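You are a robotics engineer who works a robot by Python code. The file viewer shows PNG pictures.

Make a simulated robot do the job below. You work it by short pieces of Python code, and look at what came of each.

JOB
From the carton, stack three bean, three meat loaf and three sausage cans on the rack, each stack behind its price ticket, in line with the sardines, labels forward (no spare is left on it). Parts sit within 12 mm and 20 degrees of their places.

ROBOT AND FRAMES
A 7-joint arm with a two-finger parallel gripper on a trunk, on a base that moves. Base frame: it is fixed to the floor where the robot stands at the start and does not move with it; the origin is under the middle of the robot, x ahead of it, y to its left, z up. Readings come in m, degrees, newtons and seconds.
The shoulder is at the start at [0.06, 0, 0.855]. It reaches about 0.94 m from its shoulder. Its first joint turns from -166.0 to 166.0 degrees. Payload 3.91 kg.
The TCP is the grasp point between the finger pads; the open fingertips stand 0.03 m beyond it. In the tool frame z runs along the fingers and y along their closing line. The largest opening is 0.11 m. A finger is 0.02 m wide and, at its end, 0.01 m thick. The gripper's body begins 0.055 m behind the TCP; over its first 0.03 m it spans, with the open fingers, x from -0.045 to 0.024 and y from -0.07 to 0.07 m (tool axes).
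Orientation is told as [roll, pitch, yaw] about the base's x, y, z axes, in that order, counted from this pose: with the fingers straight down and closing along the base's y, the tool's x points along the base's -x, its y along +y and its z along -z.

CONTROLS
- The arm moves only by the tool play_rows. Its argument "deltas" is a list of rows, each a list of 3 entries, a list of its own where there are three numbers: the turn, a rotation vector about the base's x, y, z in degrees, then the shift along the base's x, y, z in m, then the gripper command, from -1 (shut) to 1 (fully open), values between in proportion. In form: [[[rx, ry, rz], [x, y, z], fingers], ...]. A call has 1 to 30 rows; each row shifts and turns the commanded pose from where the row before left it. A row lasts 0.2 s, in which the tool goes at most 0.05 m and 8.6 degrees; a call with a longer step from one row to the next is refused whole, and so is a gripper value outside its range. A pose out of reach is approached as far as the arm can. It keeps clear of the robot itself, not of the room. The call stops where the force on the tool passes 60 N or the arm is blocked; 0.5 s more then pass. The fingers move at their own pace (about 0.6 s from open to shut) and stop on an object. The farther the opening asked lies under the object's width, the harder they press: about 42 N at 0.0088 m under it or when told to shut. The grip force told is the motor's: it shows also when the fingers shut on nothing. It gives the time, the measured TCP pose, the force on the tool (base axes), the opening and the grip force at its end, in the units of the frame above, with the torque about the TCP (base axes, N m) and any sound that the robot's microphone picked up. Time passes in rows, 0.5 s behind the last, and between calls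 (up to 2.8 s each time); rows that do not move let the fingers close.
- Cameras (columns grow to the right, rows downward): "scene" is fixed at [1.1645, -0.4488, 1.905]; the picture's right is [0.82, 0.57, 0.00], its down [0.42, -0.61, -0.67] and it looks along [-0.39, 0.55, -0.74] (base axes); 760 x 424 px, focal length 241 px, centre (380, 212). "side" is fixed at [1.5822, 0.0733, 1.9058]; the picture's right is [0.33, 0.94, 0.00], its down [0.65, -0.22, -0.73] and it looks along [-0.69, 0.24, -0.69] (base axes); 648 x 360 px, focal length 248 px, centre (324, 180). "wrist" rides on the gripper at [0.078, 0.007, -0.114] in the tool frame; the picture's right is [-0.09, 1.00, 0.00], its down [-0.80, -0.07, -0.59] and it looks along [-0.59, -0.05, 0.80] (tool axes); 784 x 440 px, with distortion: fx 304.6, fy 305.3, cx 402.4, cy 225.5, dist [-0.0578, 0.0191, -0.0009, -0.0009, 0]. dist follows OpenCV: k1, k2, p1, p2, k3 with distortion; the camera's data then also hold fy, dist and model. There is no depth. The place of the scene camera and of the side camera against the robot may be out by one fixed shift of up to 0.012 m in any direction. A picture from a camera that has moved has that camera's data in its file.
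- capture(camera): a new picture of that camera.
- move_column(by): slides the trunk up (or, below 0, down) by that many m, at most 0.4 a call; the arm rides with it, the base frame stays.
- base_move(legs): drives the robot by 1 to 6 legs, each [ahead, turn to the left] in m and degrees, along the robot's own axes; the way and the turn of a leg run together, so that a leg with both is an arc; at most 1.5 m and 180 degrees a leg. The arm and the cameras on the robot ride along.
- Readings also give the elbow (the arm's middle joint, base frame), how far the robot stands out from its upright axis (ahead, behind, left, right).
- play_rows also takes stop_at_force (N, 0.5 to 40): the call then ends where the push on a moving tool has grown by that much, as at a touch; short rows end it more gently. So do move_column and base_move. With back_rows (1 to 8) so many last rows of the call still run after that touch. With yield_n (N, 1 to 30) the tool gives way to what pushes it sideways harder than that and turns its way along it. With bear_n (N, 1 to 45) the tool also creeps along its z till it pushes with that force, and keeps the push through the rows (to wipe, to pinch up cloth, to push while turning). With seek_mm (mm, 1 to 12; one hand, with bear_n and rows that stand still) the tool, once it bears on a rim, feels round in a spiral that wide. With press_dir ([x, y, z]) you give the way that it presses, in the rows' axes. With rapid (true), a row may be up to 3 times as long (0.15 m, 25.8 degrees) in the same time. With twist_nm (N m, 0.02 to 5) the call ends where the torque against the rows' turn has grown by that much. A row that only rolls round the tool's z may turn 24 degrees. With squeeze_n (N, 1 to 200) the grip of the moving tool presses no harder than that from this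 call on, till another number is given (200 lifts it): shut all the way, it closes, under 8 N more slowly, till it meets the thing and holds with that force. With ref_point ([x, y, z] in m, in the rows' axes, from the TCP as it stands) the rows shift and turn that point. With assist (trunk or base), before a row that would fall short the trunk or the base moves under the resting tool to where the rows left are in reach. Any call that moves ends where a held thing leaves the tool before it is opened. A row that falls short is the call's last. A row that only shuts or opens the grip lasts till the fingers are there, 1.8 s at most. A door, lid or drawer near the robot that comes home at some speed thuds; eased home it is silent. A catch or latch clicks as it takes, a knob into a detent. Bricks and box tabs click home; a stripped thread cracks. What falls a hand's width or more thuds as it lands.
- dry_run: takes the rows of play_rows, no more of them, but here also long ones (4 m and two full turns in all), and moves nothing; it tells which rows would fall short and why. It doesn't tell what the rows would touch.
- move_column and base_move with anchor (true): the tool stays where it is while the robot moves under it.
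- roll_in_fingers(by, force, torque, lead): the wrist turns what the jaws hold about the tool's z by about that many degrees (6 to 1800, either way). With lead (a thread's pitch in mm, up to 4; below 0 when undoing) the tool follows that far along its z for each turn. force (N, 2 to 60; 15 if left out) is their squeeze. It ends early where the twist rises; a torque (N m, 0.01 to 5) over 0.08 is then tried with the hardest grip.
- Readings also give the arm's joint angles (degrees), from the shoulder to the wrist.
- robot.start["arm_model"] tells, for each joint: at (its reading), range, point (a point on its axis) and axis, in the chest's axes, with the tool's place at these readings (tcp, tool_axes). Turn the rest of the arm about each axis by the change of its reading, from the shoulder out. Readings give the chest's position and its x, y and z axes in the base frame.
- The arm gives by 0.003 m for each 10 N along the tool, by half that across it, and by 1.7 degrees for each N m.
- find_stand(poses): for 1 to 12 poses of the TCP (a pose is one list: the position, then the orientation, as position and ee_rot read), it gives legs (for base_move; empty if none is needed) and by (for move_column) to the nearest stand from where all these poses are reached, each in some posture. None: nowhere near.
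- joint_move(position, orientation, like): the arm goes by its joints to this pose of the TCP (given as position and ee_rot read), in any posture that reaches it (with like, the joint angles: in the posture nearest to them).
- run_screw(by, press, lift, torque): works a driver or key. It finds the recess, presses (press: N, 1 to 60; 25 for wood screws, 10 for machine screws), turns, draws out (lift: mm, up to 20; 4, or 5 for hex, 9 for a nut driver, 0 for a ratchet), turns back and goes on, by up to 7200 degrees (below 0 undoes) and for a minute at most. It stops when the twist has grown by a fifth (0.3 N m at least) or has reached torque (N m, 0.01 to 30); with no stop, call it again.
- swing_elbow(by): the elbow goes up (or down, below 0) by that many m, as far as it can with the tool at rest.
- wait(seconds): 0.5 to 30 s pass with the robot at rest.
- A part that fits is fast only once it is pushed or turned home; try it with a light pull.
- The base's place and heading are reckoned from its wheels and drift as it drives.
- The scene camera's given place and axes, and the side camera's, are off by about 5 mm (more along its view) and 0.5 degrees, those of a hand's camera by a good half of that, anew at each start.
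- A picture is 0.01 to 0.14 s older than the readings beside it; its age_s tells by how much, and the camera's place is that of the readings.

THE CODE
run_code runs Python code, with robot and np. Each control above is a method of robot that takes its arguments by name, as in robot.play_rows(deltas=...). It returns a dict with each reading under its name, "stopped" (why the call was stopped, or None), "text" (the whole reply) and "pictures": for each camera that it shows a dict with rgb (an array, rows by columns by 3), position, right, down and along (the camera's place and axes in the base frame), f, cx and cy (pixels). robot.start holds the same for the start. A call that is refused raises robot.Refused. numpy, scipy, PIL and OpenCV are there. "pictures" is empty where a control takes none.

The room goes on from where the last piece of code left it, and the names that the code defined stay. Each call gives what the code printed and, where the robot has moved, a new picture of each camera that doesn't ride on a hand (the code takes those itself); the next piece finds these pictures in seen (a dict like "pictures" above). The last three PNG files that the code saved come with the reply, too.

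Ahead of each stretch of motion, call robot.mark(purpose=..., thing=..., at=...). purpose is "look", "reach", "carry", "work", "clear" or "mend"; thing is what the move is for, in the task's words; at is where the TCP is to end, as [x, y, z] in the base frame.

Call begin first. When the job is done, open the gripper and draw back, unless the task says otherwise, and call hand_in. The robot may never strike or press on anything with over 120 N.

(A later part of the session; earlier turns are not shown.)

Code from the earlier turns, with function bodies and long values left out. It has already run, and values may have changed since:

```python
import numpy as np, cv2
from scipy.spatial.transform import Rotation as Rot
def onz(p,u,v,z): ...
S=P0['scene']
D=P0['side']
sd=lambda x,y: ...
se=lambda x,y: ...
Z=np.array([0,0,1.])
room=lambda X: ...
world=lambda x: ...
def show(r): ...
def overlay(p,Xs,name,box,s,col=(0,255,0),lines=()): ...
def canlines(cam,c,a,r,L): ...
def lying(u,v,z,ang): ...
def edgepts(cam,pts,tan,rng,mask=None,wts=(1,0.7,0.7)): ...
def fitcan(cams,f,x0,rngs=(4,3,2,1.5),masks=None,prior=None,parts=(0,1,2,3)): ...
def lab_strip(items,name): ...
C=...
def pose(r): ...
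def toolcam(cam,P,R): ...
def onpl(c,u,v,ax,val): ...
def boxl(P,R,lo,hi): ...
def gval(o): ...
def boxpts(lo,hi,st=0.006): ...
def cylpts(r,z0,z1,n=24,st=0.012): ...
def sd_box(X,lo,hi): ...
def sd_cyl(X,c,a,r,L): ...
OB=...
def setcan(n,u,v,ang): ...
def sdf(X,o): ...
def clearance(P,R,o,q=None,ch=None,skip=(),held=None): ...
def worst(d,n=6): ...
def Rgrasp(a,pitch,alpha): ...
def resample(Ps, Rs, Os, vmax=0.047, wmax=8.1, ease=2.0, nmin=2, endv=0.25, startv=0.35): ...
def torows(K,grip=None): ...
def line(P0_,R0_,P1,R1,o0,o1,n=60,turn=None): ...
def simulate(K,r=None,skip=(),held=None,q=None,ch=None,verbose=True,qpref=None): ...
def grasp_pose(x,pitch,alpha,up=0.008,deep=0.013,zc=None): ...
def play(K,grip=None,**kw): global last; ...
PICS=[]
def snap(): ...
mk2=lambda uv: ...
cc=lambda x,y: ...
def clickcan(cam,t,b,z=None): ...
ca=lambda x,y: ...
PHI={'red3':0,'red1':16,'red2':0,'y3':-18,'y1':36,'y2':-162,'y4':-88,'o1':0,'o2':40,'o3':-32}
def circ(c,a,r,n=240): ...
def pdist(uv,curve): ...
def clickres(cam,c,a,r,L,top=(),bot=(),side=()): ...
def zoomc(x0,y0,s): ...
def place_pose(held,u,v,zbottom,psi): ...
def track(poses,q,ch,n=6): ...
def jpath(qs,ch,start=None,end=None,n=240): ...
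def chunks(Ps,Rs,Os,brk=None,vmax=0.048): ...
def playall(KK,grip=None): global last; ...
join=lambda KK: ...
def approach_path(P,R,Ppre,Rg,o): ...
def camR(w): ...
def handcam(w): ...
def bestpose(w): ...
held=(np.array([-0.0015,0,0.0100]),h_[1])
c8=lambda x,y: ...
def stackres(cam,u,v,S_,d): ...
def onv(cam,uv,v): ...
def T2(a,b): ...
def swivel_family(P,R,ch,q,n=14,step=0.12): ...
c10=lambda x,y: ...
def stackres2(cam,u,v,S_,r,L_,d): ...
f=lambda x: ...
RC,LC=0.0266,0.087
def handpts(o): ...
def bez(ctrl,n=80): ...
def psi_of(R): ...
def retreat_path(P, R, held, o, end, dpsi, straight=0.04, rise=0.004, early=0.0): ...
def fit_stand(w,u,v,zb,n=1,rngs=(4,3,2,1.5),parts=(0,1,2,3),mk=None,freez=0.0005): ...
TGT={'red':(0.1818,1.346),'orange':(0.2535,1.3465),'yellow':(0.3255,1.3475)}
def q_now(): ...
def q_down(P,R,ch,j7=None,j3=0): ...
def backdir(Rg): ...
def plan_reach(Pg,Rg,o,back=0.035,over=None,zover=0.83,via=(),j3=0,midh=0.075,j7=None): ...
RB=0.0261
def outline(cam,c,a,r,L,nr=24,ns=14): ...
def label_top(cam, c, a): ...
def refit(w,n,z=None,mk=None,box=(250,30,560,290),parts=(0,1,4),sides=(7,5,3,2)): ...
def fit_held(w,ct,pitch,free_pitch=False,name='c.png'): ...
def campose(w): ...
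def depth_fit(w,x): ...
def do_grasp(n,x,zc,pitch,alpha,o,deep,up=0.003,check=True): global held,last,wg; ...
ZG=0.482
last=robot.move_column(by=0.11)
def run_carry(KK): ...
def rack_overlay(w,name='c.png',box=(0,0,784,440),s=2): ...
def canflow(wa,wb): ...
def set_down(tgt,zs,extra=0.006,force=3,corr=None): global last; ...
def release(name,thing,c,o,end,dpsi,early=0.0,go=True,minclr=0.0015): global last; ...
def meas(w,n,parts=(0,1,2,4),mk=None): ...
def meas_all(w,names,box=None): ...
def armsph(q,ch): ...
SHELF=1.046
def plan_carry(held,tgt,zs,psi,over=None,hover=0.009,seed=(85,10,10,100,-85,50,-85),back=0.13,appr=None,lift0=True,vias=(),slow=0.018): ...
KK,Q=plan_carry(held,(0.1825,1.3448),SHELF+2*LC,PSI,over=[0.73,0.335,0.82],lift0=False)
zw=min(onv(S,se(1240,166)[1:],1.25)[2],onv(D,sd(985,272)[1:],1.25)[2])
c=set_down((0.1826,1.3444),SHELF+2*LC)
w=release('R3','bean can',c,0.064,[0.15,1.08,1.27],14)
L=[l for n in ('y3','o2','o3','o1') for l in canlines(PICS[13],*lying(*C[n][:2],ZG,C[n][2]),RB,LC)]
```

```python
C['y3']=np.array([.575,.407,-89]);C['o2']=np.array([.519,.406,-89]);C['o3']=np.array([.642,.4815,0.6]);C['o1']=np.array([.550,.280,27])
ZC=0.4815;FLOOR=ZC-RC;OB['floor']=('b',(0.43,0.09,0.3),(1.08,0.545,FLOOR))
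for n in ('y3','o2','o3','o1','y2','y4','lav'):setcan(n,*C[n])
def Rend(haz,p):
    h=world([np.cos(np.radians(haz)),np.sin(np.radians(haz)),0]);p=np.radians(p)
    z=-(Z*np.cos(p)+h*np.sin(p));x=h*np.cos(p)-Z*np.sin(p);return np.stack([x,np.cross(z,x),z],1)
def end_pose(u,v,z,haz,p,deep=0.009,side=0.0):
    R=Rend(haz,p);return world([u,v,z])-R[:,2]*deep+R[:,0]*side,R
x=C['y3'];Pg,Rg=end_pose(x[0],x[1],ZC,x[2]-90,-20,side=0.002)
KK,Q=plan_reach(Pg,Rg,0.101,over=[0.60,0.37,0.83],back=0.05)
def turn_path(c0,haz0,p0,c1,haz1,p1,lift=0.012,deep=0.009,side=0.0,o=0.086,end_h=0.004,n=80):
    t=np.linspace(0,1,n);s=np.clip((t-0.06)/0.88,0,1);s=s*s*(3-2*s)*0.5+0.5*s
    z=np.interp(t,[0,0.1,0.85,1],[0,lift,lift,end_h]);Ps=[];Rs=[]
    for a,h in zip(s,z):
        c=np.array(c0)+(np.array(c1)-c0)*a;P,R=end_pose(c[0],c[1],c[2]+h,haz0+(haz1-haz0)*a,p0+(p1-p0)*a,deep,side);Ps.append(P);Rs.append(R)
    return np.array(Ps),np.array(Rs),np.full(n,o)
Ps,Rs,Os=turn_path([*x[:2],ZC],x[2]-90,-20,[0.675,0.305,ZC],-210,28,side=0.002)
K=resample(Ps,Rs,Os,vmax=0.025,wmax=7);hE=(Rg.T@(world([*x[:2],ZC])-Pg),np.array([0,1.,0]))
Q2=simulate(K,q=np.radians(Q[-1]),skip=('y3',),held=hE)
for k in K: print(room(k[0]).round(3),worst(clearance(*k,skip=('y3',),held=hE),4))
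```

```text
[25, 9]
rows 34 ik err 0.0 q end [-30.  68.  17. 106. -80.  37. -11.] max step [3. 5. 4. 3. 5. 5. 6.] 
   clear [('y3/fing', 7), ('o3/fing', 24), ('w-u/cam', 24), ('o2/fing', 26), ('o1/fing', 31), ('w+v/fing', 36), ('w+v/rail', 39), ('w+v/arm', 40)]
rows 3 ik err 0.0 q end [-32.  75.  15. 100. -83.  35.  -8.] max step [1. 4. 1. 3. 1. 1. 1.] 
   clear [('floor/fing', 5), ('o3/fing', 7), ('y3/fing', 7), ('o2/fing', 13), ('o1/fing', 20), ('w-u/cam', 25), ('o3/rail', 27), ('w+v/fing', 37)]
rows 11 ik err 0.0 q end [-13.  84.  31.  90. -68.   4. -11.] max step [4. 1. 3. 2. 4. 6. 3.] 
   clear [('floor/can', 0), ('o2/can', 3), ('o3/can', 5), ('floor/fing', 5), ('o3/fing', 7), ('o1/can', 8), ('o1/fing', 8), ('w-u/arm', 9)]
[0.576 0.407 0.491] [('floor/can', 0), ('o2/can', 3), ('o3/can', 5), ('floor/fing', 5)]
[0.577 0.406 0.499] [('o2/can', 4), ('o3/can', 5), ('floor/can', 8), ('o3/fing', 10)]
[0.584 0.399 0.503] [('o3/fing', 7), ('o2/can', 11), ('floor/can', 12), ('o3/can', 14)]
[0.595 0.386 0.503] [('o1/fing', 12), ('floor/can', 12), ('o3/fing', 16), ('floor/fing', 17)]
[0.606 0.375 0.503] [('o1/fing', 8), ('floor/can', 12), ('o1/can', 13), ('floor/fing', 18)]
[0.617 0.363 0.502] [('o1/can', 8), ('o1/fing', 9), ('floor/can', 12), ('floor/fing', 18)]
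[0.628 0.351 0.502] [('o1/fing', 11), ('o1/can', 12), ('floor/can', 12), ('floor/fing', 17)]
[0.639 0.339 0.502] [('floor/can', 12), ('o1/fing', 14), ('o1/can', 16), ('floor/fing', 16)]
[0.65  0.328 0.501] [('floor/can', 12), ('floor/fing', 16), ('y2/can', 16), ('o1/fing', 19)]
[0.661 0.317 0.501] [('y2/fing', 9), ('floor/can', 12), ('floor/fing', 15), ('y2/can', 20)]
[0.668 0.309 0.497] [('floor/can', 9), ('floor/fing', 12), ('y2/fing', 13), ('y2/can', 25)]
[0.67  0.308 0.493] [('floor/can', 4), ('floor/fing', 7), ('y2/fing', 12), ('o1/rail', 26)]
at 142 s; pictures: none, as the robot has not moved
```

```python
def turn_path(cs,haz0,p0,haz1,p1,lift=0.012,deep=0.009,side=0.0,o=0.086,end_h=0.004,n=80):
    t=np.linspace(0,1,n);s=np.clip((t-0.06)/0.88,0,1);s=s*s*(3-2*s)*0.5+0.5*s
    z=np.interp(t,[0,0.1,0.85,1],[0,lift,lift,end_h]);Ps=[];Rs=[];B=bez(cs,200)
    for a,h in zip(s,z):
        c=np.array([np.interp(a,np.linspace(0,1,200),B[:,j]) for j in range(3)]);P,R=end_pose(c[0],c[1],c[2]+h,haz0+(haz1-haz0)*a,p0+(p1-p0)*a,deep,side);Ps.append(P);Rs.append(R)
    return np.array(Ps),np.array(Rs),np.full(n,o)
Pg,Rg=end_pose(x[0],x[1],ZC,x[2]-90,-23,side=0.003)
KK,Q=plan_reach(Pg,Rg,0.101,over=[0.60,0.37,0.83],back=0.05)
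hE=(Rg.T@(world([*x[:2],ZC])-Pg),np.array([0,1.,0]))
for haz1 in (-180,-190):
    Ps,Rs,Os=turn_path([[*x[:2],ZC],[0.635,0.385,ZC],[0.675,0.305,ZC]],x[2]-90,-23,haz1,24,side=0.003)
    K=resample(Ps,Rs,Os,vmax=0.025,wmax=7)
    Q2=simulate(K,q=np.radians(Q[-1]),skip=('y3','floor'),held=hE)
    Pn,Rn=grasp_pose([0.675,0.305,haz1+90],12,0,up=0.003,deep=0.007)
    K3=resample(*line(K[-1][0]+Z*0.06,K[-1][1],Pn+Z*0.035,Rn,0.1,0.066));simulate(K3,q=np.radians(Q2[-1]),skip=('y3',))
```

```text
[25, 9]
rows 34 ik err 0.0 q end [-30.  69.  19. 105. -81.  41.  -9.] max step [4. 5. 4. 3. 5. 4. 5.] 
   clear [('y3/fing', 7), ('o2/fing', 26), ('o3/fing', 26), ('w-u/cam', 31), ('o1/fing', 31), ('w+v/fing', 36), ('w+v/rail', 38), ('w+v/arm', 40)]
rows 3 ik err 0.0 q end [-32.  76.  17. 100. -84.  39.  -7.] max step [1. 4. 1. 3. 1. 1. 1.] 
   clear [('floor/fing', 5), ('o3/fing', 6), ('y3/fing', 7), ('o2/fing', 12), ('o1/fing', 20), ('o3/rail', 25), ('w-u/cam', 32), ('w+v/fing', 37)]
rows 10 ik err 0.0 q end [ -4.  95.  50.  79. -59.  34. -61.] max step [ 4.  5.  6.  5.  4.  4. 10.] 
   clear [('w-u/arm', -14), ('o2/can', 3), ('o3/can', 5), ('o3/fing', 5), ('o2/fing', 10), ('y2/can', 15), ('o1/fing', 20), ('y2/fing', 21)]
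rows 14 ik err 0.0 q end [ -16.   94.   56.   69.  -71.   65. -136.] max step [1. 1. 1. 2. 2. 4. 8.] 
   clear [('w-u/arm', 24), ('w-u/cam', 26), ('o1/fing', 37), ('floor/fing', 38), ('y2/fing', 40), ('w-v/cam', 52), ('w-u/j7', 67), ('o1/rail', 69)]
rows 10 ik err 0.0 q end [ -5.  92.  47.  83. -63.  27. -46.] max step [4. 4. 5. 4. 3. 3. 7.] 
   clear [('w-u/arm', -9), ('o2/can', 3), ('o3/fing', 4), ('o3/can', 5), ('o2/fing', 11), ('y2/can', 11), ('y2/fing', 13), ('o1/fing', 20)]
rows 14 ik err 0.0 q end [ -15.   94.   57.   69.  -70.   64. -127.] max step [1. 2. 2. 2. 1. 4. 8.] 
   clear [('w-u/arm', 26), ('w-u/cam', 27), ('y2/fing', 34), ('floor/fing', 38), ('o1/fing', 38), ('w-v/cam', 53), ('o1/rail', 67), ('w-u/j7', 68)]
at 142 s; pictures: none, as the robot has not moved
```

```python
Pg,Rg=end_pose(x[0],x[1],ZC,x[2]-90,-26,side=0.004)
KK,Q=plan_reach(Pg,Rg,0.101,over=[0.60,0.37,0.83],back=0.05)
hE=(Rg.T@(world([*x[:2],ZC])-Pg),np.array([0,1.,0]))
for haz1,dst in ((-190,(0.69,0.285)),(-200,(0.69,0.285)),(-205,(0.685,0.295))):
    print(haz1,dst)
    Ps,Rs,Os=turn_path([[*x[:2],ZC],[0.635,0.375,ZC],[*dst,ZC]],x[2]-90,-26,haz1,16,side=0.004)
    K=resample(Ps,Rs,Os,vmax=0.025,wmax=7)
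    Q2=simulate(K,q=np.radians(Q[-1]),skip=('y3','floor'),held=hE)
    Pn,Rn=grasp_pose([*dst,haz1+90],12,0,up=0.003,deep=0.007)
    K3=resample(*line(K[-1][0]+Z*0.06,K[-1][1],Pn+Z*0.035,Rn,0.1,0.066));simulate(K3,q=np.radians(Q2[-1]),skip=('y3',))
```

```text
[25, 9]
rows 34 ik err 0.0 q end [-30.  70.  20. 104. -82.  45.  -8.] max step [4. 5. 3. 3. 5. 4. 5.] 
   clear [('y3/fing', 8), ('o2/fing', 26), ('o3/fing', 28), ('o1/fing', 32), ('w+v/fing', 36), ('w-u/cam', 38), ('w+v/rail', 38), ('w+v/arm', 40)]
rows 3 ik err 0.0 q end [-32.  77.  18.  99. -85.  44.  -6.] max step [1. 4. 1. 3. 1. 1. 1.] 
   clear [('o3/fing', 6), ('floor/fing', 6), ('y3/fing', 7), ('o2/fing', 11), ('o1/fing', 20), ('o3/rail', 23), ('w+v/fing', 37), ('y3/rail', 38)]
-190 (0.69, 0.285)
rows 10 ik err 0.0 q end [-13.  90.  45.  77. -64.  33. -40.] max step [3. 3. 4. 4. 3. 3. 5.] 
   clear [('o2/can', 3), ('o3/can', 5), ('o3/fing', 5), ('o2/fing', 9), ('y2/can', 11), ('o1/fing', 14), ('y2/fing', 16), ('o1/can', 18)]
rows 14 ik err 0.0 q end [ -19.   96.   57.   62.  -68.   66. -130.] max step [1. 2. 2. 2. 1. 4. 9.] 
   clear [('y2/fing', 33), ('w-v/cam', 33), ('floor/fing', 38), ('o1/fing', 47), ('w-u/arm', 54), ('w-u/cam', 56), ('w-v/arm', 66), ('sard/fing', 71)]
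-200 (0.69, 0.285)
rows 10 ik err 0.0 q end [-14.  88.  41.  80. -66.  28. -25.] max step [3. 3. 3. 3. 3. 3. 3.] 
   clear [('o2/can', 3), ('o3/can', 5), ('o3/fing', 5), ('o2/fing', 9), ('y2/can', 10), ('o1/fing', 15), ('y2/fing', 15), ('o1/can', 17)]
rows 14 ik err 0.0 q end [ -17.   95.   57.   63.  -67.   64. -121.] max step [1. 2. 2. 2. 1. 4. 9.] 
   clear [('y2/fing', 31), ('w-v/cam', 37), ('floor/fing', 38), ('o1/fing', 49), ('w-u/arm', 53), ('w-u/cam', 57), ('w-v/arm', 69), ('sard/fing', 71)]
-205 (0.685, 0.295)
rows 10 ik err 0.0 q end [-15.  86.  38.  83. -69.  24. -15.] max step [3. 2. 3. 3. 3. 3. 2.] 
   clear [('o2/can', 3), ('o3/can', 5), ('o3/fing', 5), ('y2/fing', 9), ('o2/fing', 9), ('y2/can', 10), ('o1/fing', 16), ('o1/can', 18)]
rows 14 ik err 0.0 q end [ -15.   95.   57.   67.  -68.   62. -114.] max step [ 1.  2.  3.  2.  1.  4. 10.] 
   clear [('y2/fing', 27), ('floor/fing', 38), ('o1/fing', 47), ('w-u/arm', 50), ('w-v/cam', 51), ('w-u/cam', 53), ('o1/rail', 69), ('w-v/arm', 80)]
at 142 s; pictures: none, as the robot has not moved
```

```python
robot.mark(purpose='reach',thing='sausage can',at=Pg.tolist())
playall(KK)
w=snap()
def multi_overlay(w,names,name='c.png',box=(0,0,784,440),s=2):
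    overlay(w,[],name,box,s,lines=[l for n in names for l in canlines(w,*lying(*C[n][:2],ZC,C[n][2]),RB,LC)])
multi_overlay(w,('y3','o2','o3','o1','y2'))
```

```text
t 149.7 stopped None room pos [0.5752 0.4086 0.5426] rot [0.1, 26.2, -27.1] F [-0.1, 0.3, 0.2] open 0.1009 0.1
  q [-29.1, 70.6, 21.1, 104.6, -82.9, 46.4, -7.7] elbow [0.5451 0.4789 1.0488] base [0.9496, 0.5164, -151.6] chest [0.5963 0.8986 0.9572]
  > joints allow a turn about the tool's z of: [290.0, -160.0]
  err mm [-0.1  1.6  1.3] deg 0.41
pic 33
at 150 s; pictures: scene, side, c.png
```

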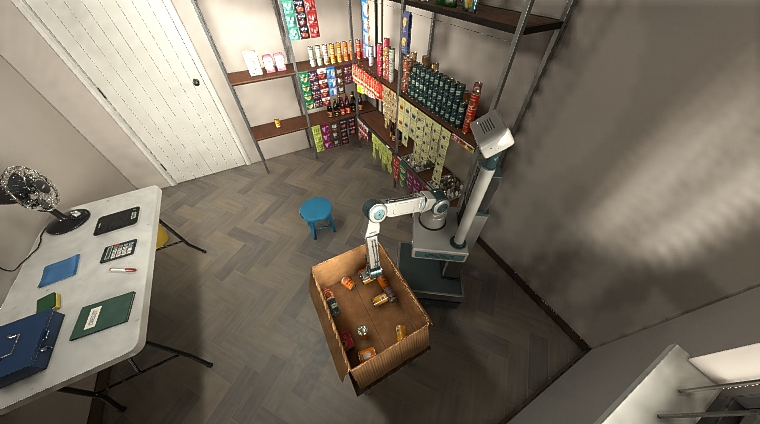

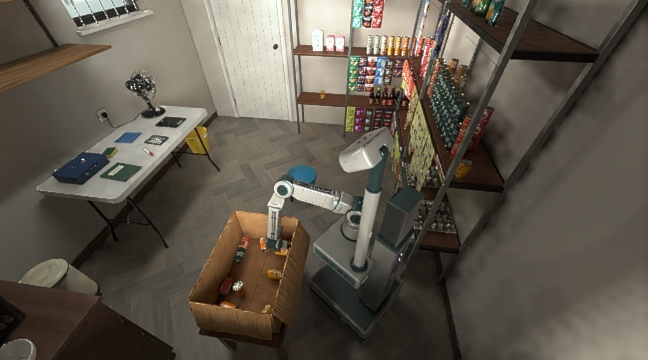

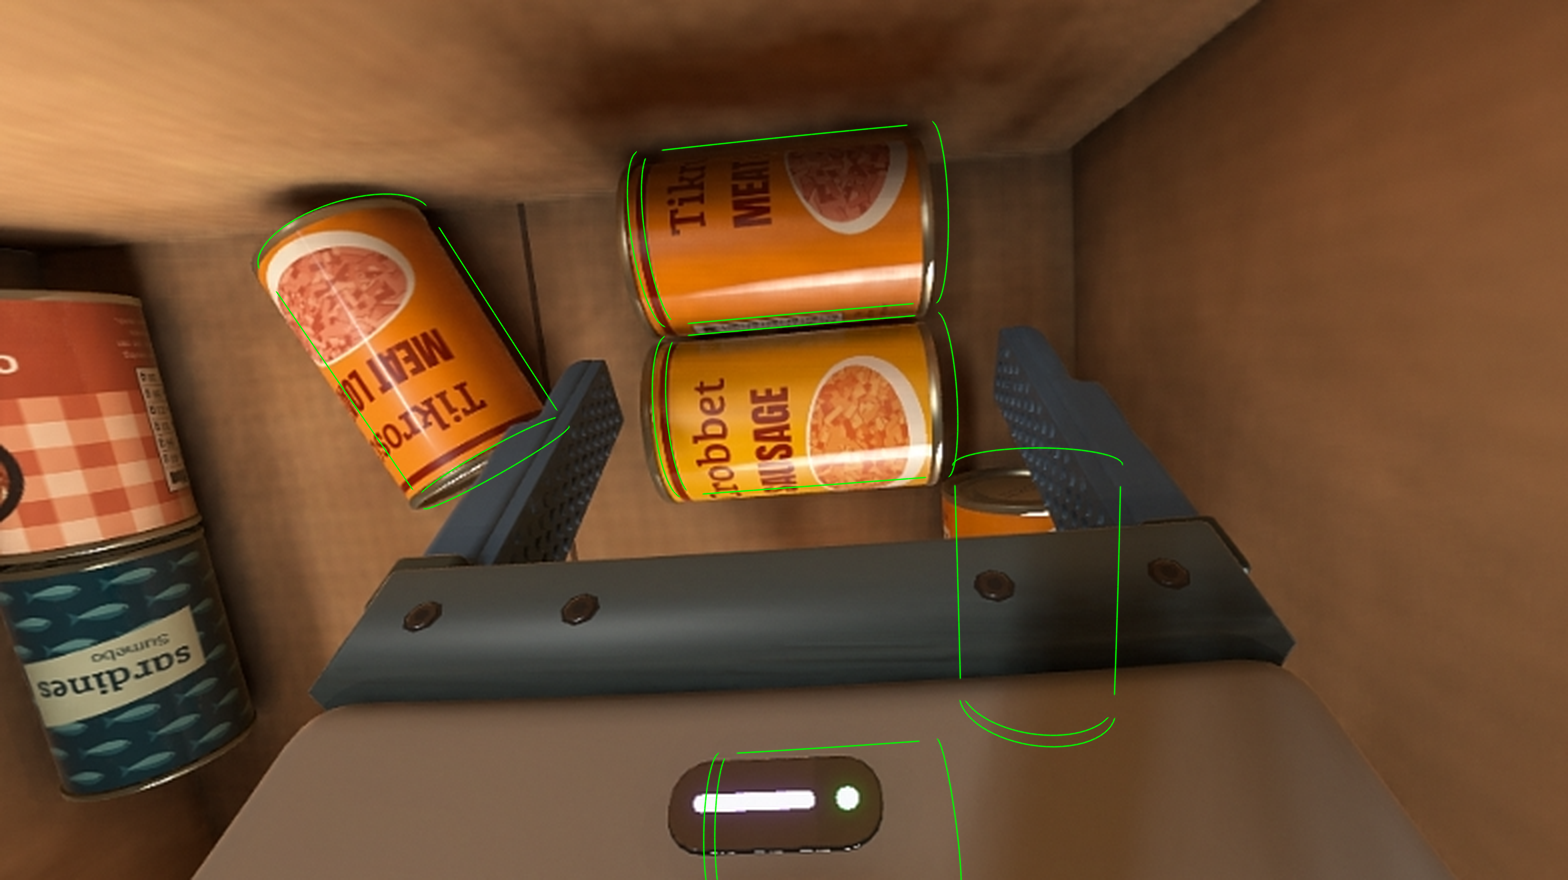

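```python
w33=w
res={}
for n,d in (('y3',(0.003,-0.004,0)),('o2',(0.003,-0.003,0)),('o1',(0.001,-0.003,0))):
    xx,e=fitcan([w],lambda x:(*lying(x[0],x[1],x[3],x[2]),RB,x[4]),[*(C[n]+d),ZC,0.0865],prior=np.array([.004,.004,3,.001,.001]),rngs=(3,2,1.5,1.5),parts=(0,1,2,3,4));print(n,xx,round(e,2));res[n]=xx
L=[l for xx in res.values() for l in canlines(w,*lying(xx[0],xx[1],xx[3],xx[2]),RB,xx[4])]
overlay(w,[],'a.png',(110,50,560,280),3.4,lines=L);lab_strip([(n,w,*lying(xx[0],xx[1],xx[3],xx[2])) for n,xx in res.items()],'b.png')
print('corner',room(onz(w,1072/2,150/2,FLOOR)),room(onz(w,520/2,202/2,FLOOR)),room(onz(w,1076/2,380/2,FLOOR)),room(onz(w,135/2,245/2,FLOOR)))
```

```text
y3 [  0.5773   0.4027 -89.0703   0.4816   0.0868] 0.23
o2 [  0.5228   0.4031 -89.3813   0.4811   0.0847] 0.43
o1 [ 0.5509  0.2768 26.5478  0.481   0.0867] 0.3
corner [0.4948 0.5042 0.4549] [0.4974 0.3072 0.4549] [0.5747 0.5056 0.4549] [0.4996 0.1526 0.4549]
at 150 s; pictures: a.png, b.png
```

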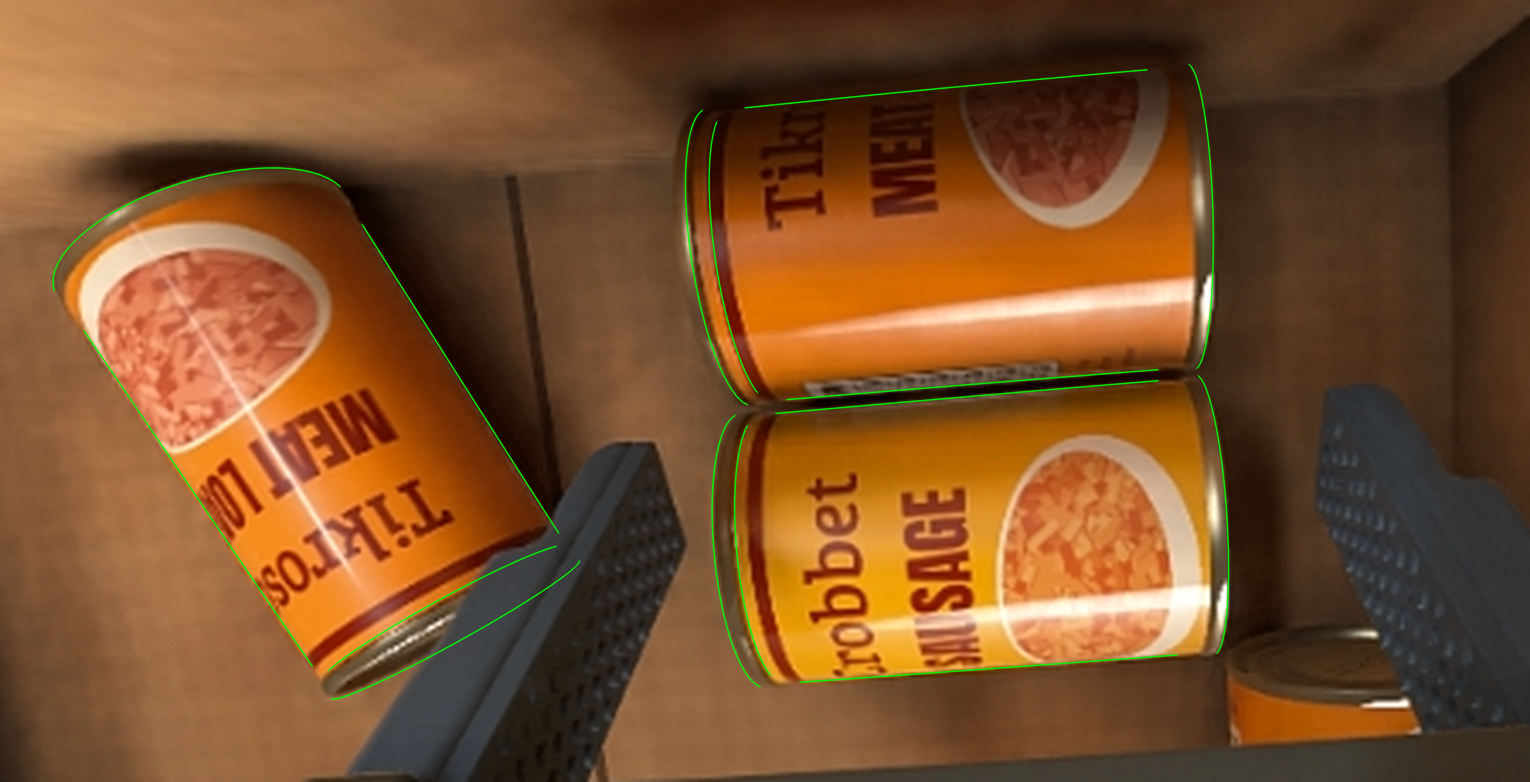

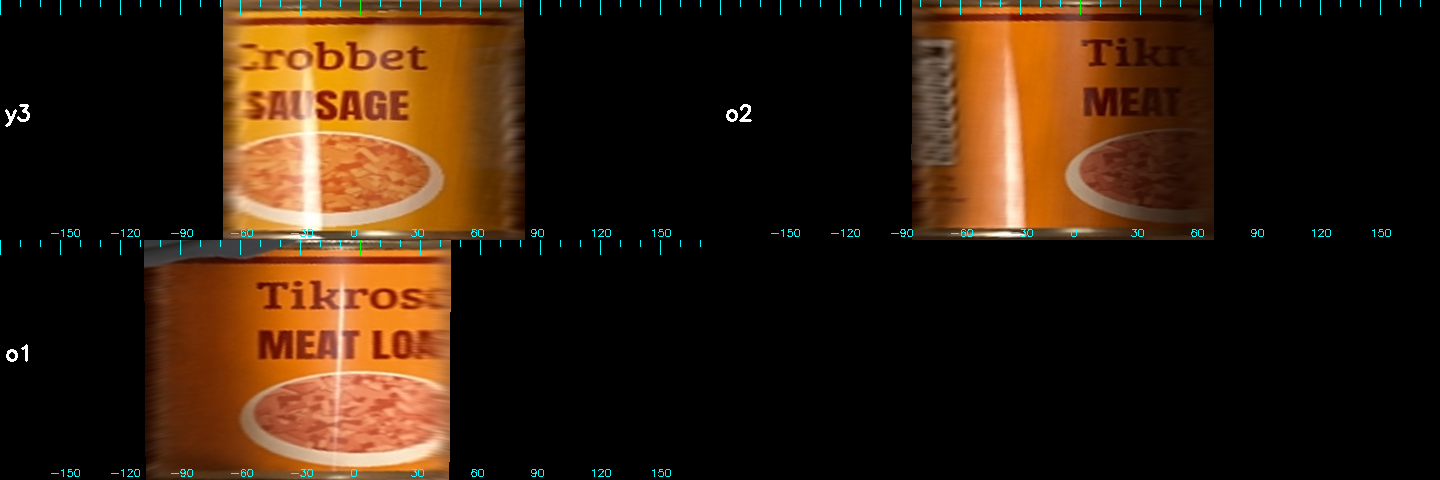

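```python
C['y3']=res['y3'][:3];C['o2']=np.array([0.5225,0.4025,-89.3]);C['o1']=res['o1'][:3];C['o3']=np.array([.647,.478,0.6]);PHI['o2']=53
for n in ('y3','o2','o1','o3'):setcan(n,*C[n])
OB['w-u']=('b',(0.40,0.11,0.45),(0.497,0.515,0.735));OB['w+v']=('b',(0.48,0.505,0.45),(1.02,0.59,0.735))
x=C['y3'];Pg,Rg=end_pose(x[0],x[1],ZC,x[2]-90,-27,side=0.003,deep=0.008)
P,R=campose(w);K=resample(*line(P,R,Pg,Rg,0.101,0.101),vmax=0.02);simulate(K)
last=robot.play_rows(deltas=torows(K));show(last)
assert not last['stopped'] and np.linalg.norm(last['ft_force'])<4
last=robot.play_rows(deltas=[[[0,0,0],[0,0,0],-1]]);show(last)
wg=snap();multi_overlay(wg,('y3','o2','o1'))
```

```text
rows 5 ik err 0.0 q end [-31.  78.  19.  97. -85.  46.  -7.] max step [1. 3. 1. 2. 1. 0. 0.] 
   clear [('y3/fing', 2), ('floor/fing', 5), ('o3/fing', 6), ('o2/fing', 8), ('o1/fing', 19), ('o3/rail', 22), ('w-u/cam', 31), ('w+v/fing', 32)]
t 151.3 stopped None room pos [0.5791 0.4014 0.4904] rot [0.0, 27.0, -26.6] F [0.6, -0.2, 0.0] open 0.1009 0.1
  q [-31.3, 78.0, 19.5, 97.4, -84.6, 46.5, -7.2] elbow [0.5597 0.4692 0.9963] base [0.9496, 0.5164, -151.6] chest [0.5959 0.8991 0.9548]
  > joints allow a turn about the tool's z of: [180.0, -160.0]
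t 152.3 stopped None room pos [0.5803 0.4026 0.4903] rot [0.1, 27.2, -26.5] F [0.5, 0.5, 0.4] open 0.0862 42.4
  q [-31.4, 78.0, 19.5, 97.5, -84.7, 46.5, -7.0] elbow [0.5593 0.47   0.9984] base [0.9496, 0.5164, -151.6] chest [0.5959 0.8991 0.9548]
  > mean force: [0.04, 0.16, 0.1]
  > joints allow a turn about the tool's z of: [180.0, -160.0]
pic 34
at 152 s; pictures: scene, side, c.png
```

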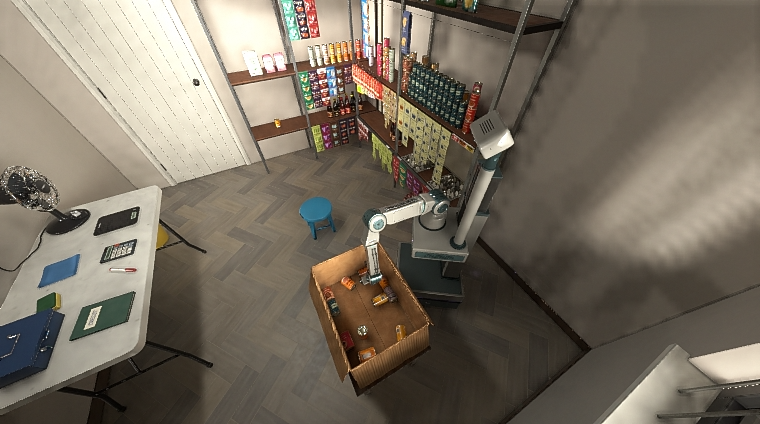

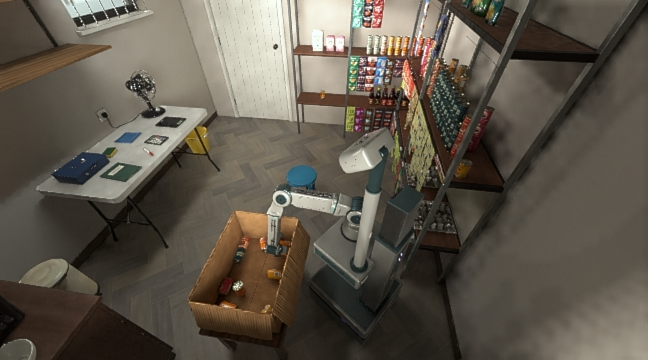

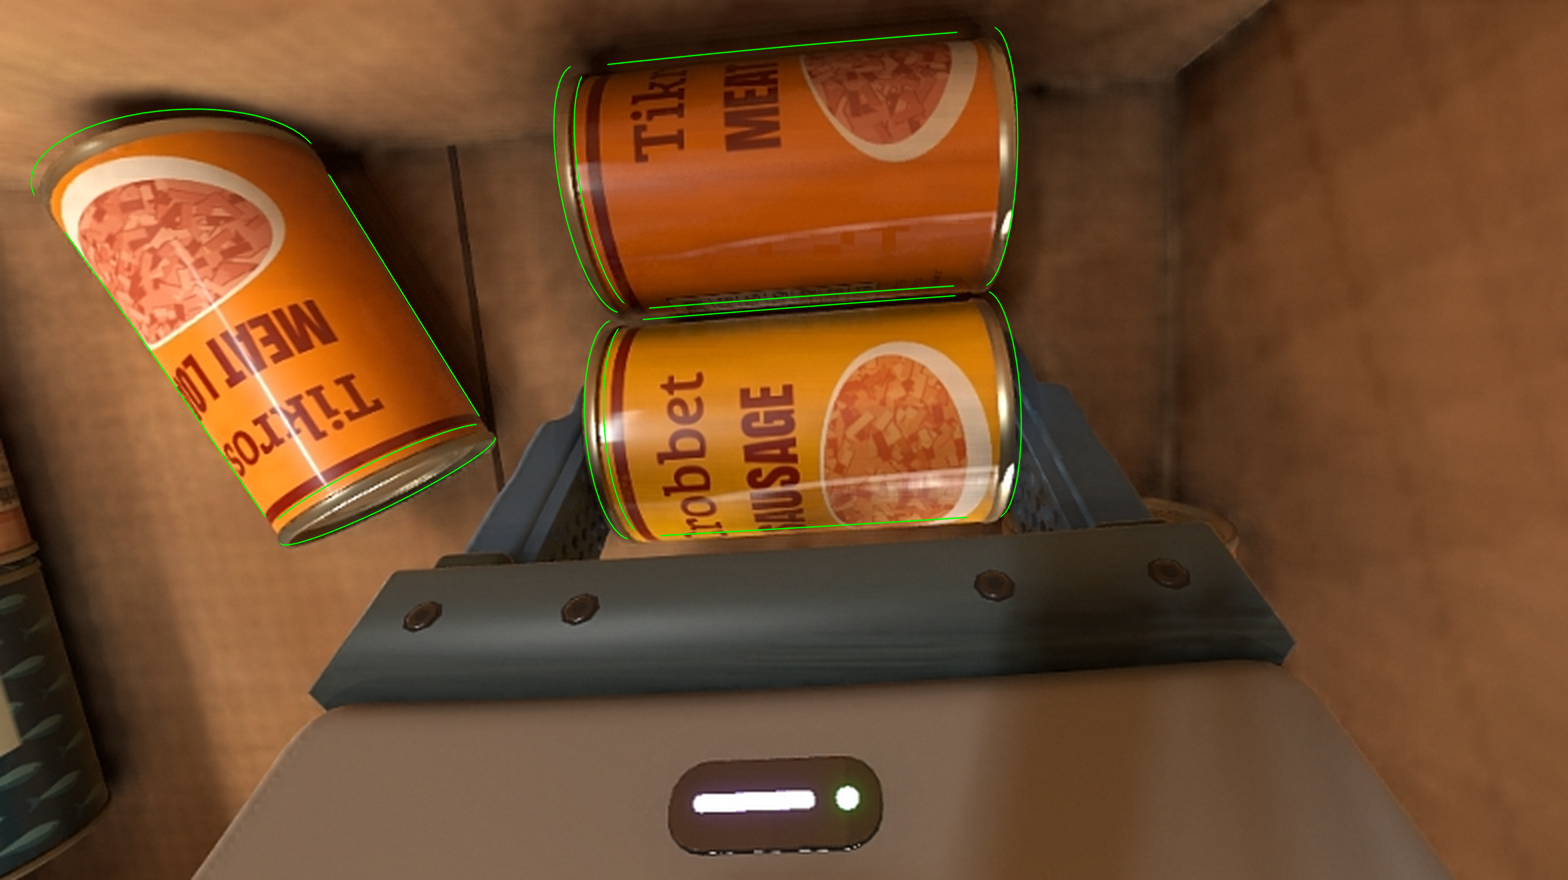

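```python
dst=(0.69,0.287);haz1=-197
Ps,Rs,Os=turn_path([[*x[:2],ZC],[0.635,0.372,ZC],[*dst,ZC]],x[2]-90,-27,haz1,17,side=0.003,deep=0.008,end_h=0.006,lift=0.013)
hE=(Rg.T@(world([*x[:2],ZC])-Pg),np.array([0,1.,0]))
K=resample(Ps,Rs,Os,vmax=0.022,wmax=6.5);Q2=simulate(K,skip=('y3','floor'),held=hE)
robot.mark(purpose='carry',thing='sausage can, rolled label-up in the carton',at=(Ps[-1]-Z*0.006).tolist())
play(K,-1);assert not last['stopped']
last=robot.play_rows(deltas=[[[0,0,0],[0,0,-0.003],-1] for _ in range(5)],stop_at_force=3);show(last)
w=snap();C['y3']=np.array([*dst,haz1+90]);setcan('y3',*C['y3']);multi_overlay(w,('y3','o2','o1'));print(canflow(wg,w))
```

```text
rows 11 ik err 0.0 q end [-13.  89.  43.  80. -67.  29. -29.] max step [3. 3. 3. 3. 2. 3. 3.] 
   clear [('o2/can', 1), ('o3/can', 5), ('o2/fing', 7), ('o3/fing', 8), ('y2/can', 11), ('y2/fing', 15), ('o1/fing', 16), ('o1/can', 19)]
t 154.9 stopped None room pos [0.6861 0.289  0.4928] rot [-0.4, -16.7, -44.6] F [-0.9, 0.0, -1.9] open 0.0862 41.8
  q [-13.3, 89.1, 42.6, 79.8, -66.9, 28.4, -28.5] elbow [0.4533 0.4848 0.9364] base [0.9496, 0.5164, -151.6] chest [0.5965 0.8985 0.9585]
  > joints allow a turn about the tool's z of: [290.0, -140.0]
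  err mm [ 1.1  0.4 -1.5] deg 0.49
t 156.0 stopped stopped in row 3: the force on the tool changed by as much as was asked; the commanded pose now lies on the row's line, as far along as the tool got room pos [0.6877 0.2882 0.4904] rot [-0.4, -16.6, -44.6] F [-0.1, -0.2, -0.9] open 0.0862 41.5
  q [-13.5, 89.5, 42.5, 79.4, -66.8, 28.3, -28.7] elbow [0.4525 0.4853 0.9332] base [0.9496, 0.5164, -151.6] chest [0.5965 0.8985 0.9584]
  > joints allow a turn about the tool's z of: [290.0, -140.0]
  > stopped in row 3: the force on the tool changed by as much as was asked; the commanded pose now lies on the row's line, as far along as the tool got
pic 35
[(0.0, 0.0, 0.98), (0.0, 0.0, 0.92)]
at 156 s; pictures: scene, side, c.png
```

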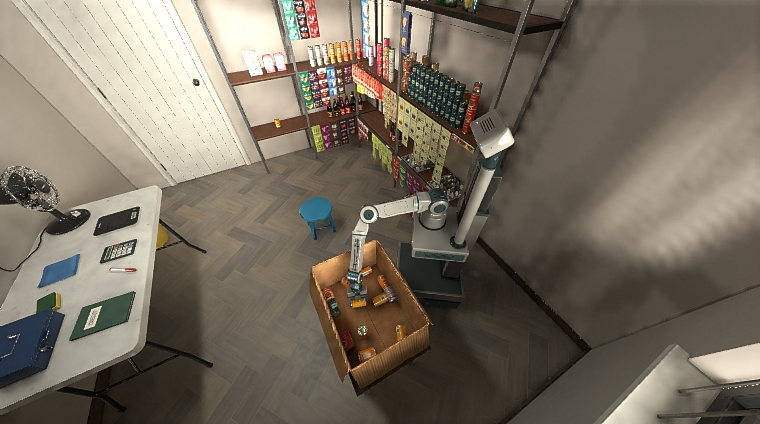

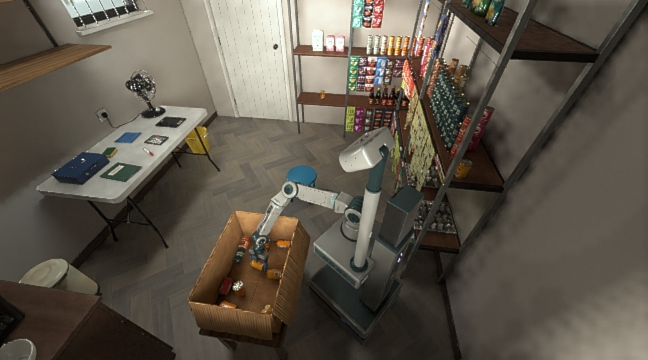

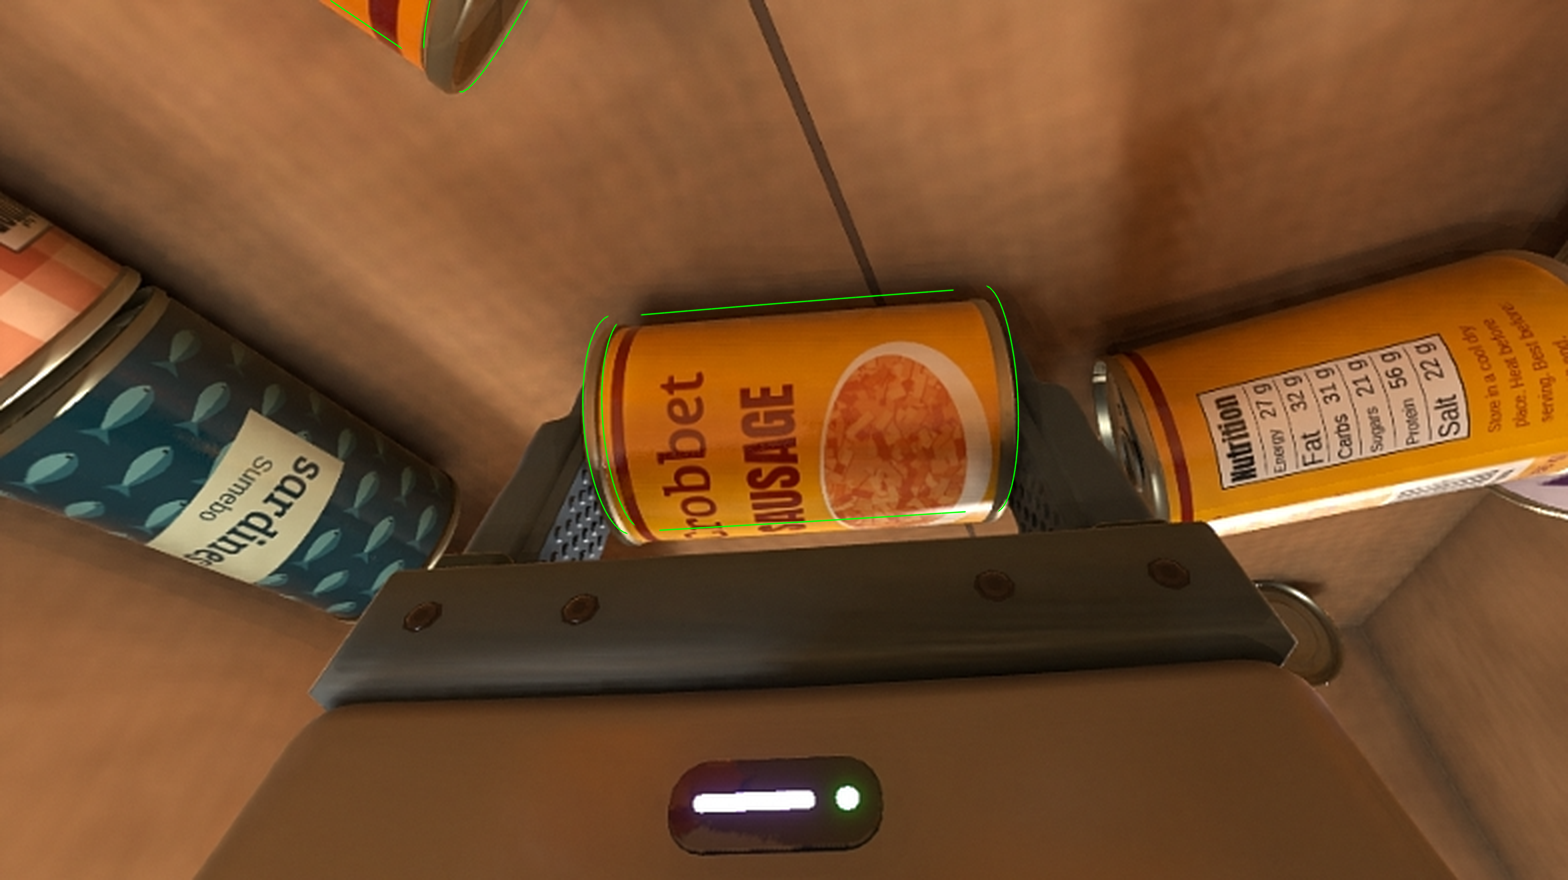

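```python
def plan_regrip(Pg,Rg,o0,o1,rise=0.056,back=0.052,w0=None):
    P,R=bestpose(PICS[-1]);Ppre=Pg+backdir(Rg)*back
    n=120;t=np.linspace(0,1,n);top=P+Z*rise
    s=np.clip((t-0.13)/0.87,0,1)
    zz=np.clip(t/0.2,0,1)
    Ps=np.array([P+Z*rise*z_+(Ppre-top)*a for z_,a in zip(zz,s)])
    rvv=Rot.from_matrix(Rg@R.T).as_rotvec();Rs=np.array([Rot.from_rotvec(rvv*a).as_matrix()@R for a in s])
    Os=o0+(o1-o0)*np.clip((t-0.35)/0.4,0,1)
    K=resample(Ps,Rs,Os,vmax=0.025);Q=simulate(K)
    K2=resample(*line(Ppre,Rg,Pg,Rg,o1,o1));simulate(K2,q=np.radians(Q[-1]))
    return K
C['y3']=np.array([0.692,0.2865,-107.3]);setcan('y3',*C['y3'])
Pg,Rg=grasp_pose(C['y3'],13,0,up=0.002,deep=0.006)
K=plan_regrip(Pg,Rg,0.098,0.066)
robot.mark(purpose='reach',thing='sausage can',at=Pg.tolist())
last=robot.play_rows(deltas=[[[0,0,0],[0,0,0],gval(0.098)]]);assert last['opening']>0.095
play(K)
w=snap();x=refit(w,'y3',z=ZC);y=depth_fit(w,x)
```

```text
rows 15 ik err 0.0 q end [ -17.   94.   59.   65.  -67.   66. -122.] max step [ 1.  2.  3.  2.  1.  4. 10.] 
   clear [('floor/fing', 4), ('y3/fing', 5), ('y2/fing', 14), ('w-u/arm', 28), ('w-v/cam', 36), ('y3/rail', 38), ('y3/box', 44), ('y2/rail', 48)]
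rows 3 ik err 0.0 q end [ -19.  100.   57.   57.  -68.   64. -126.] max step [1. 3. 1. 4. 0. 1. 2.] 
   clear [('floor/fing', 2), ('y3/fing', 6), ('y3/rail', 27), ('w-v/cam', 36), ('w-u/arm', 37), ('y3/box', 41), ('o1/fing', 43), ('o1/rail', 43)]
t 159.8 stopped None room pos [0.692  0.2851 0.5384] rot [-0.1, -13.2, 44.7] F [-0.9, -0.2, -0.4] open 0.0663 0.0
  q [-17.1, 93.9, 57.5, 64.6, -65.6, 65.7, -122.9] elbow [0.4834 0.4786 0.9122] base [0.9496, 0.5164, -151.6] chest [0.5966 0.899  0.9578]
  > joints allow a turn about the tool's z of: [350.0, -50.0]
  err mm [ 1.   1.8 -0.9] deg 0.31
pic 36
y3 was [   0.692     0.2865 -107.3   ] now [   0.6919    0.2888 -106.958 ] 0.26
free z [   0.6921    0.2894 -106.9295    0.4809] 0.36
at 160 s; pictures: scene, side, c.png
```

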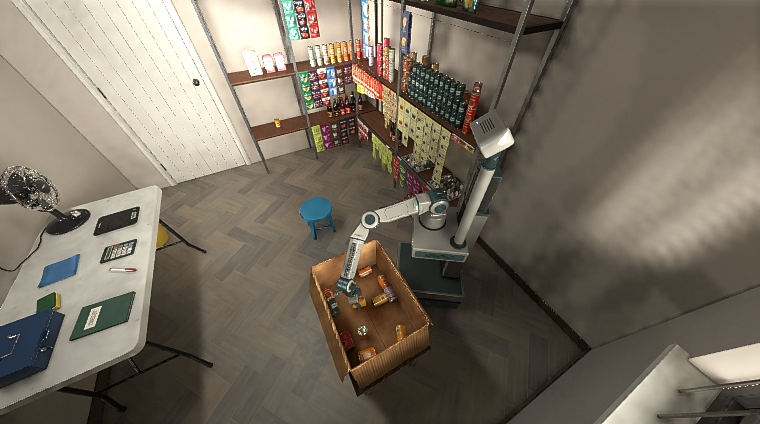

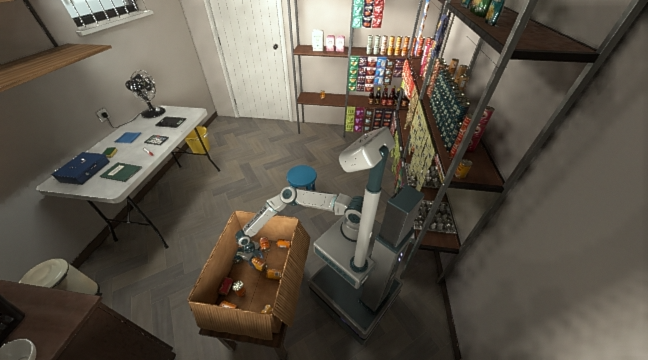

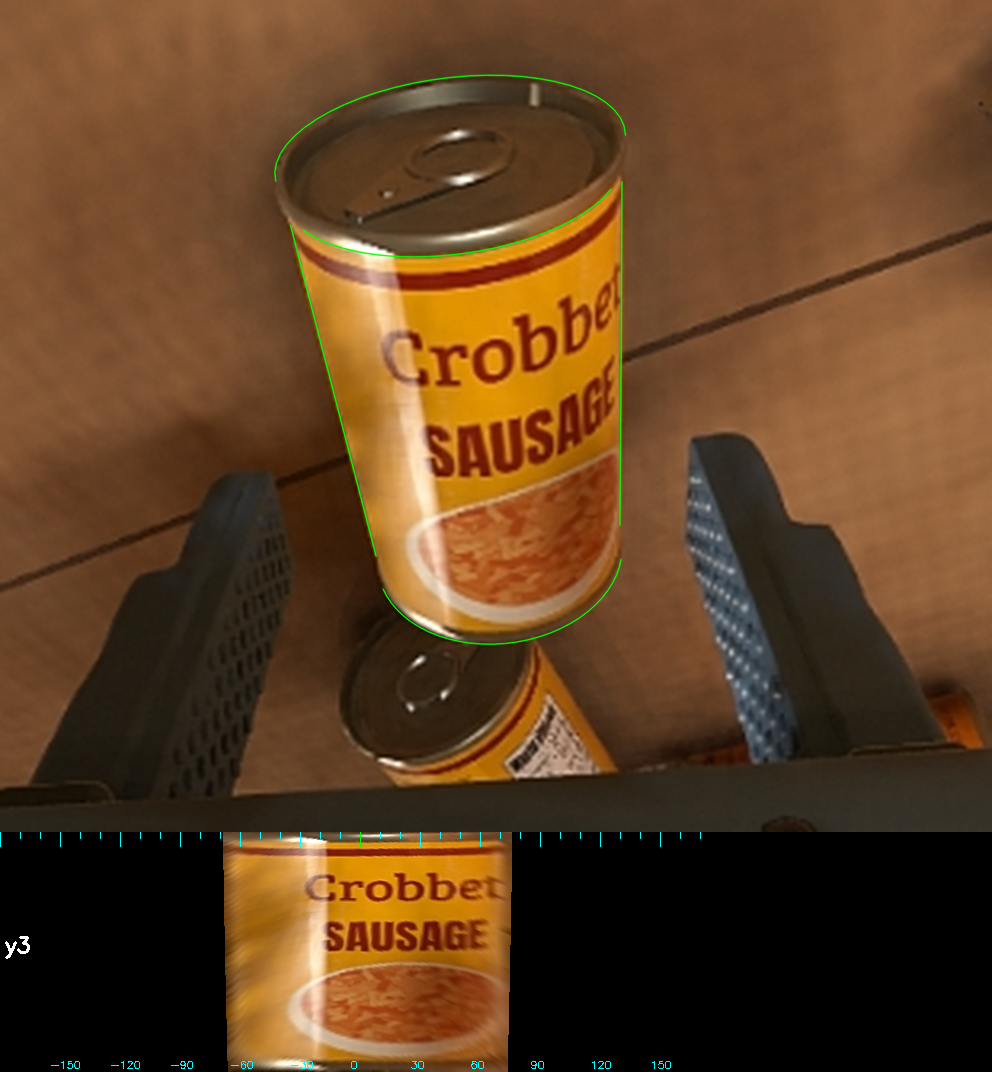

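```python
do_grasp('y3',y[:3],(y[3]+ZG)/2,13,-1,0.066,0.0065,up=0.002)
PSI=-26
KK,Q=plan_carry(held,TGT['yellow'],SHELF+LC,PSI,over=[0.62,0.32,0.82])
```

```text
rows 5 ik err 0.0 q end [ -20.   99.   56.   58.  -67.   64. -125.] max step [1. 2. 1. 2. 0. 0. 1.] 
   clear [('floor/fing', 2), ('y3/fing', 6), ('y3/rail', 28), ('w-v/cam', 37), ('y3/box', 42), ('w-u/arm', 42), ('o1/fing', 44), ('o1/rail', 44)]
t 161.2 stopped None room pos [0.6916 0.2855 0.4894] rot [1.1, -12.9, 45.0] F [-0.1, -0.1, -0.8] open 0.0663 0.0
  q [-20.2, 99.7, 56.7, 57.3, -67.8, 64.7, -125.3] elbow [0.5062 0.4848 0.8746] base [0.9496, 0.5164, -151.6] chest [0.5967 0.8994 0.9597]
  > joints allow a turn about the tool's z of: [340.0, -40.0]
t 162.1 stopped None room pos [0.6918 0.2855 0.4894] rot [1.2, -12.9, 45.0] F [0.4, 0.3, 0.9] open 0.0519 42.0
  q [-20.3, 99.8, 56.6, 57.2, -67.8, 64.8, -125.3] elbow [0.5062 0.4848 0.8746] base [0.9496, 0.5164, -151.6] chest [0.5968 0.8994 0.9598]
  > mean force: [0.05, 0.46, 0.24]
  > joints allow a turn about the tool's z of: [340.0, -40.0]
pic 37
held [-0.0039 -0.0005  0.01   12.9298] before [-0.0022  0.0008  0.0089] 0.45
[15, 30] break at [0.4478 0.4053 0.9266]
rows 45 ik err 0.0 q end [106.  12.   8.  99. -85.  71. -72.] max step [4. 4. 3. 4. 2. 4. 2.] 
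   clear [('floor/can', -1), ('floor/fing', 3), ('Y1/can', 10), ('post/rail', 18), ('y2/can', 30), ('post/fing', 32), ('w-v/cam', 37), ('R2/rail', 38)]
rows 2 ik err 0.0 q end [106.  12.   8. 100. -85.  71. -71.] max step [0. 0. 0. 1. 0. 0. 1.] 
   clear [('post/rail', 18), ('post/fing', 29), ('Y1/fing', 34), ('R2/rail', 38), ('R3/rail', 40), ('Y1/box', 52), ('R1/rail', 54), ('Y1/rail', 56)]
at 162 s; pictures: scene, side, c.png
```

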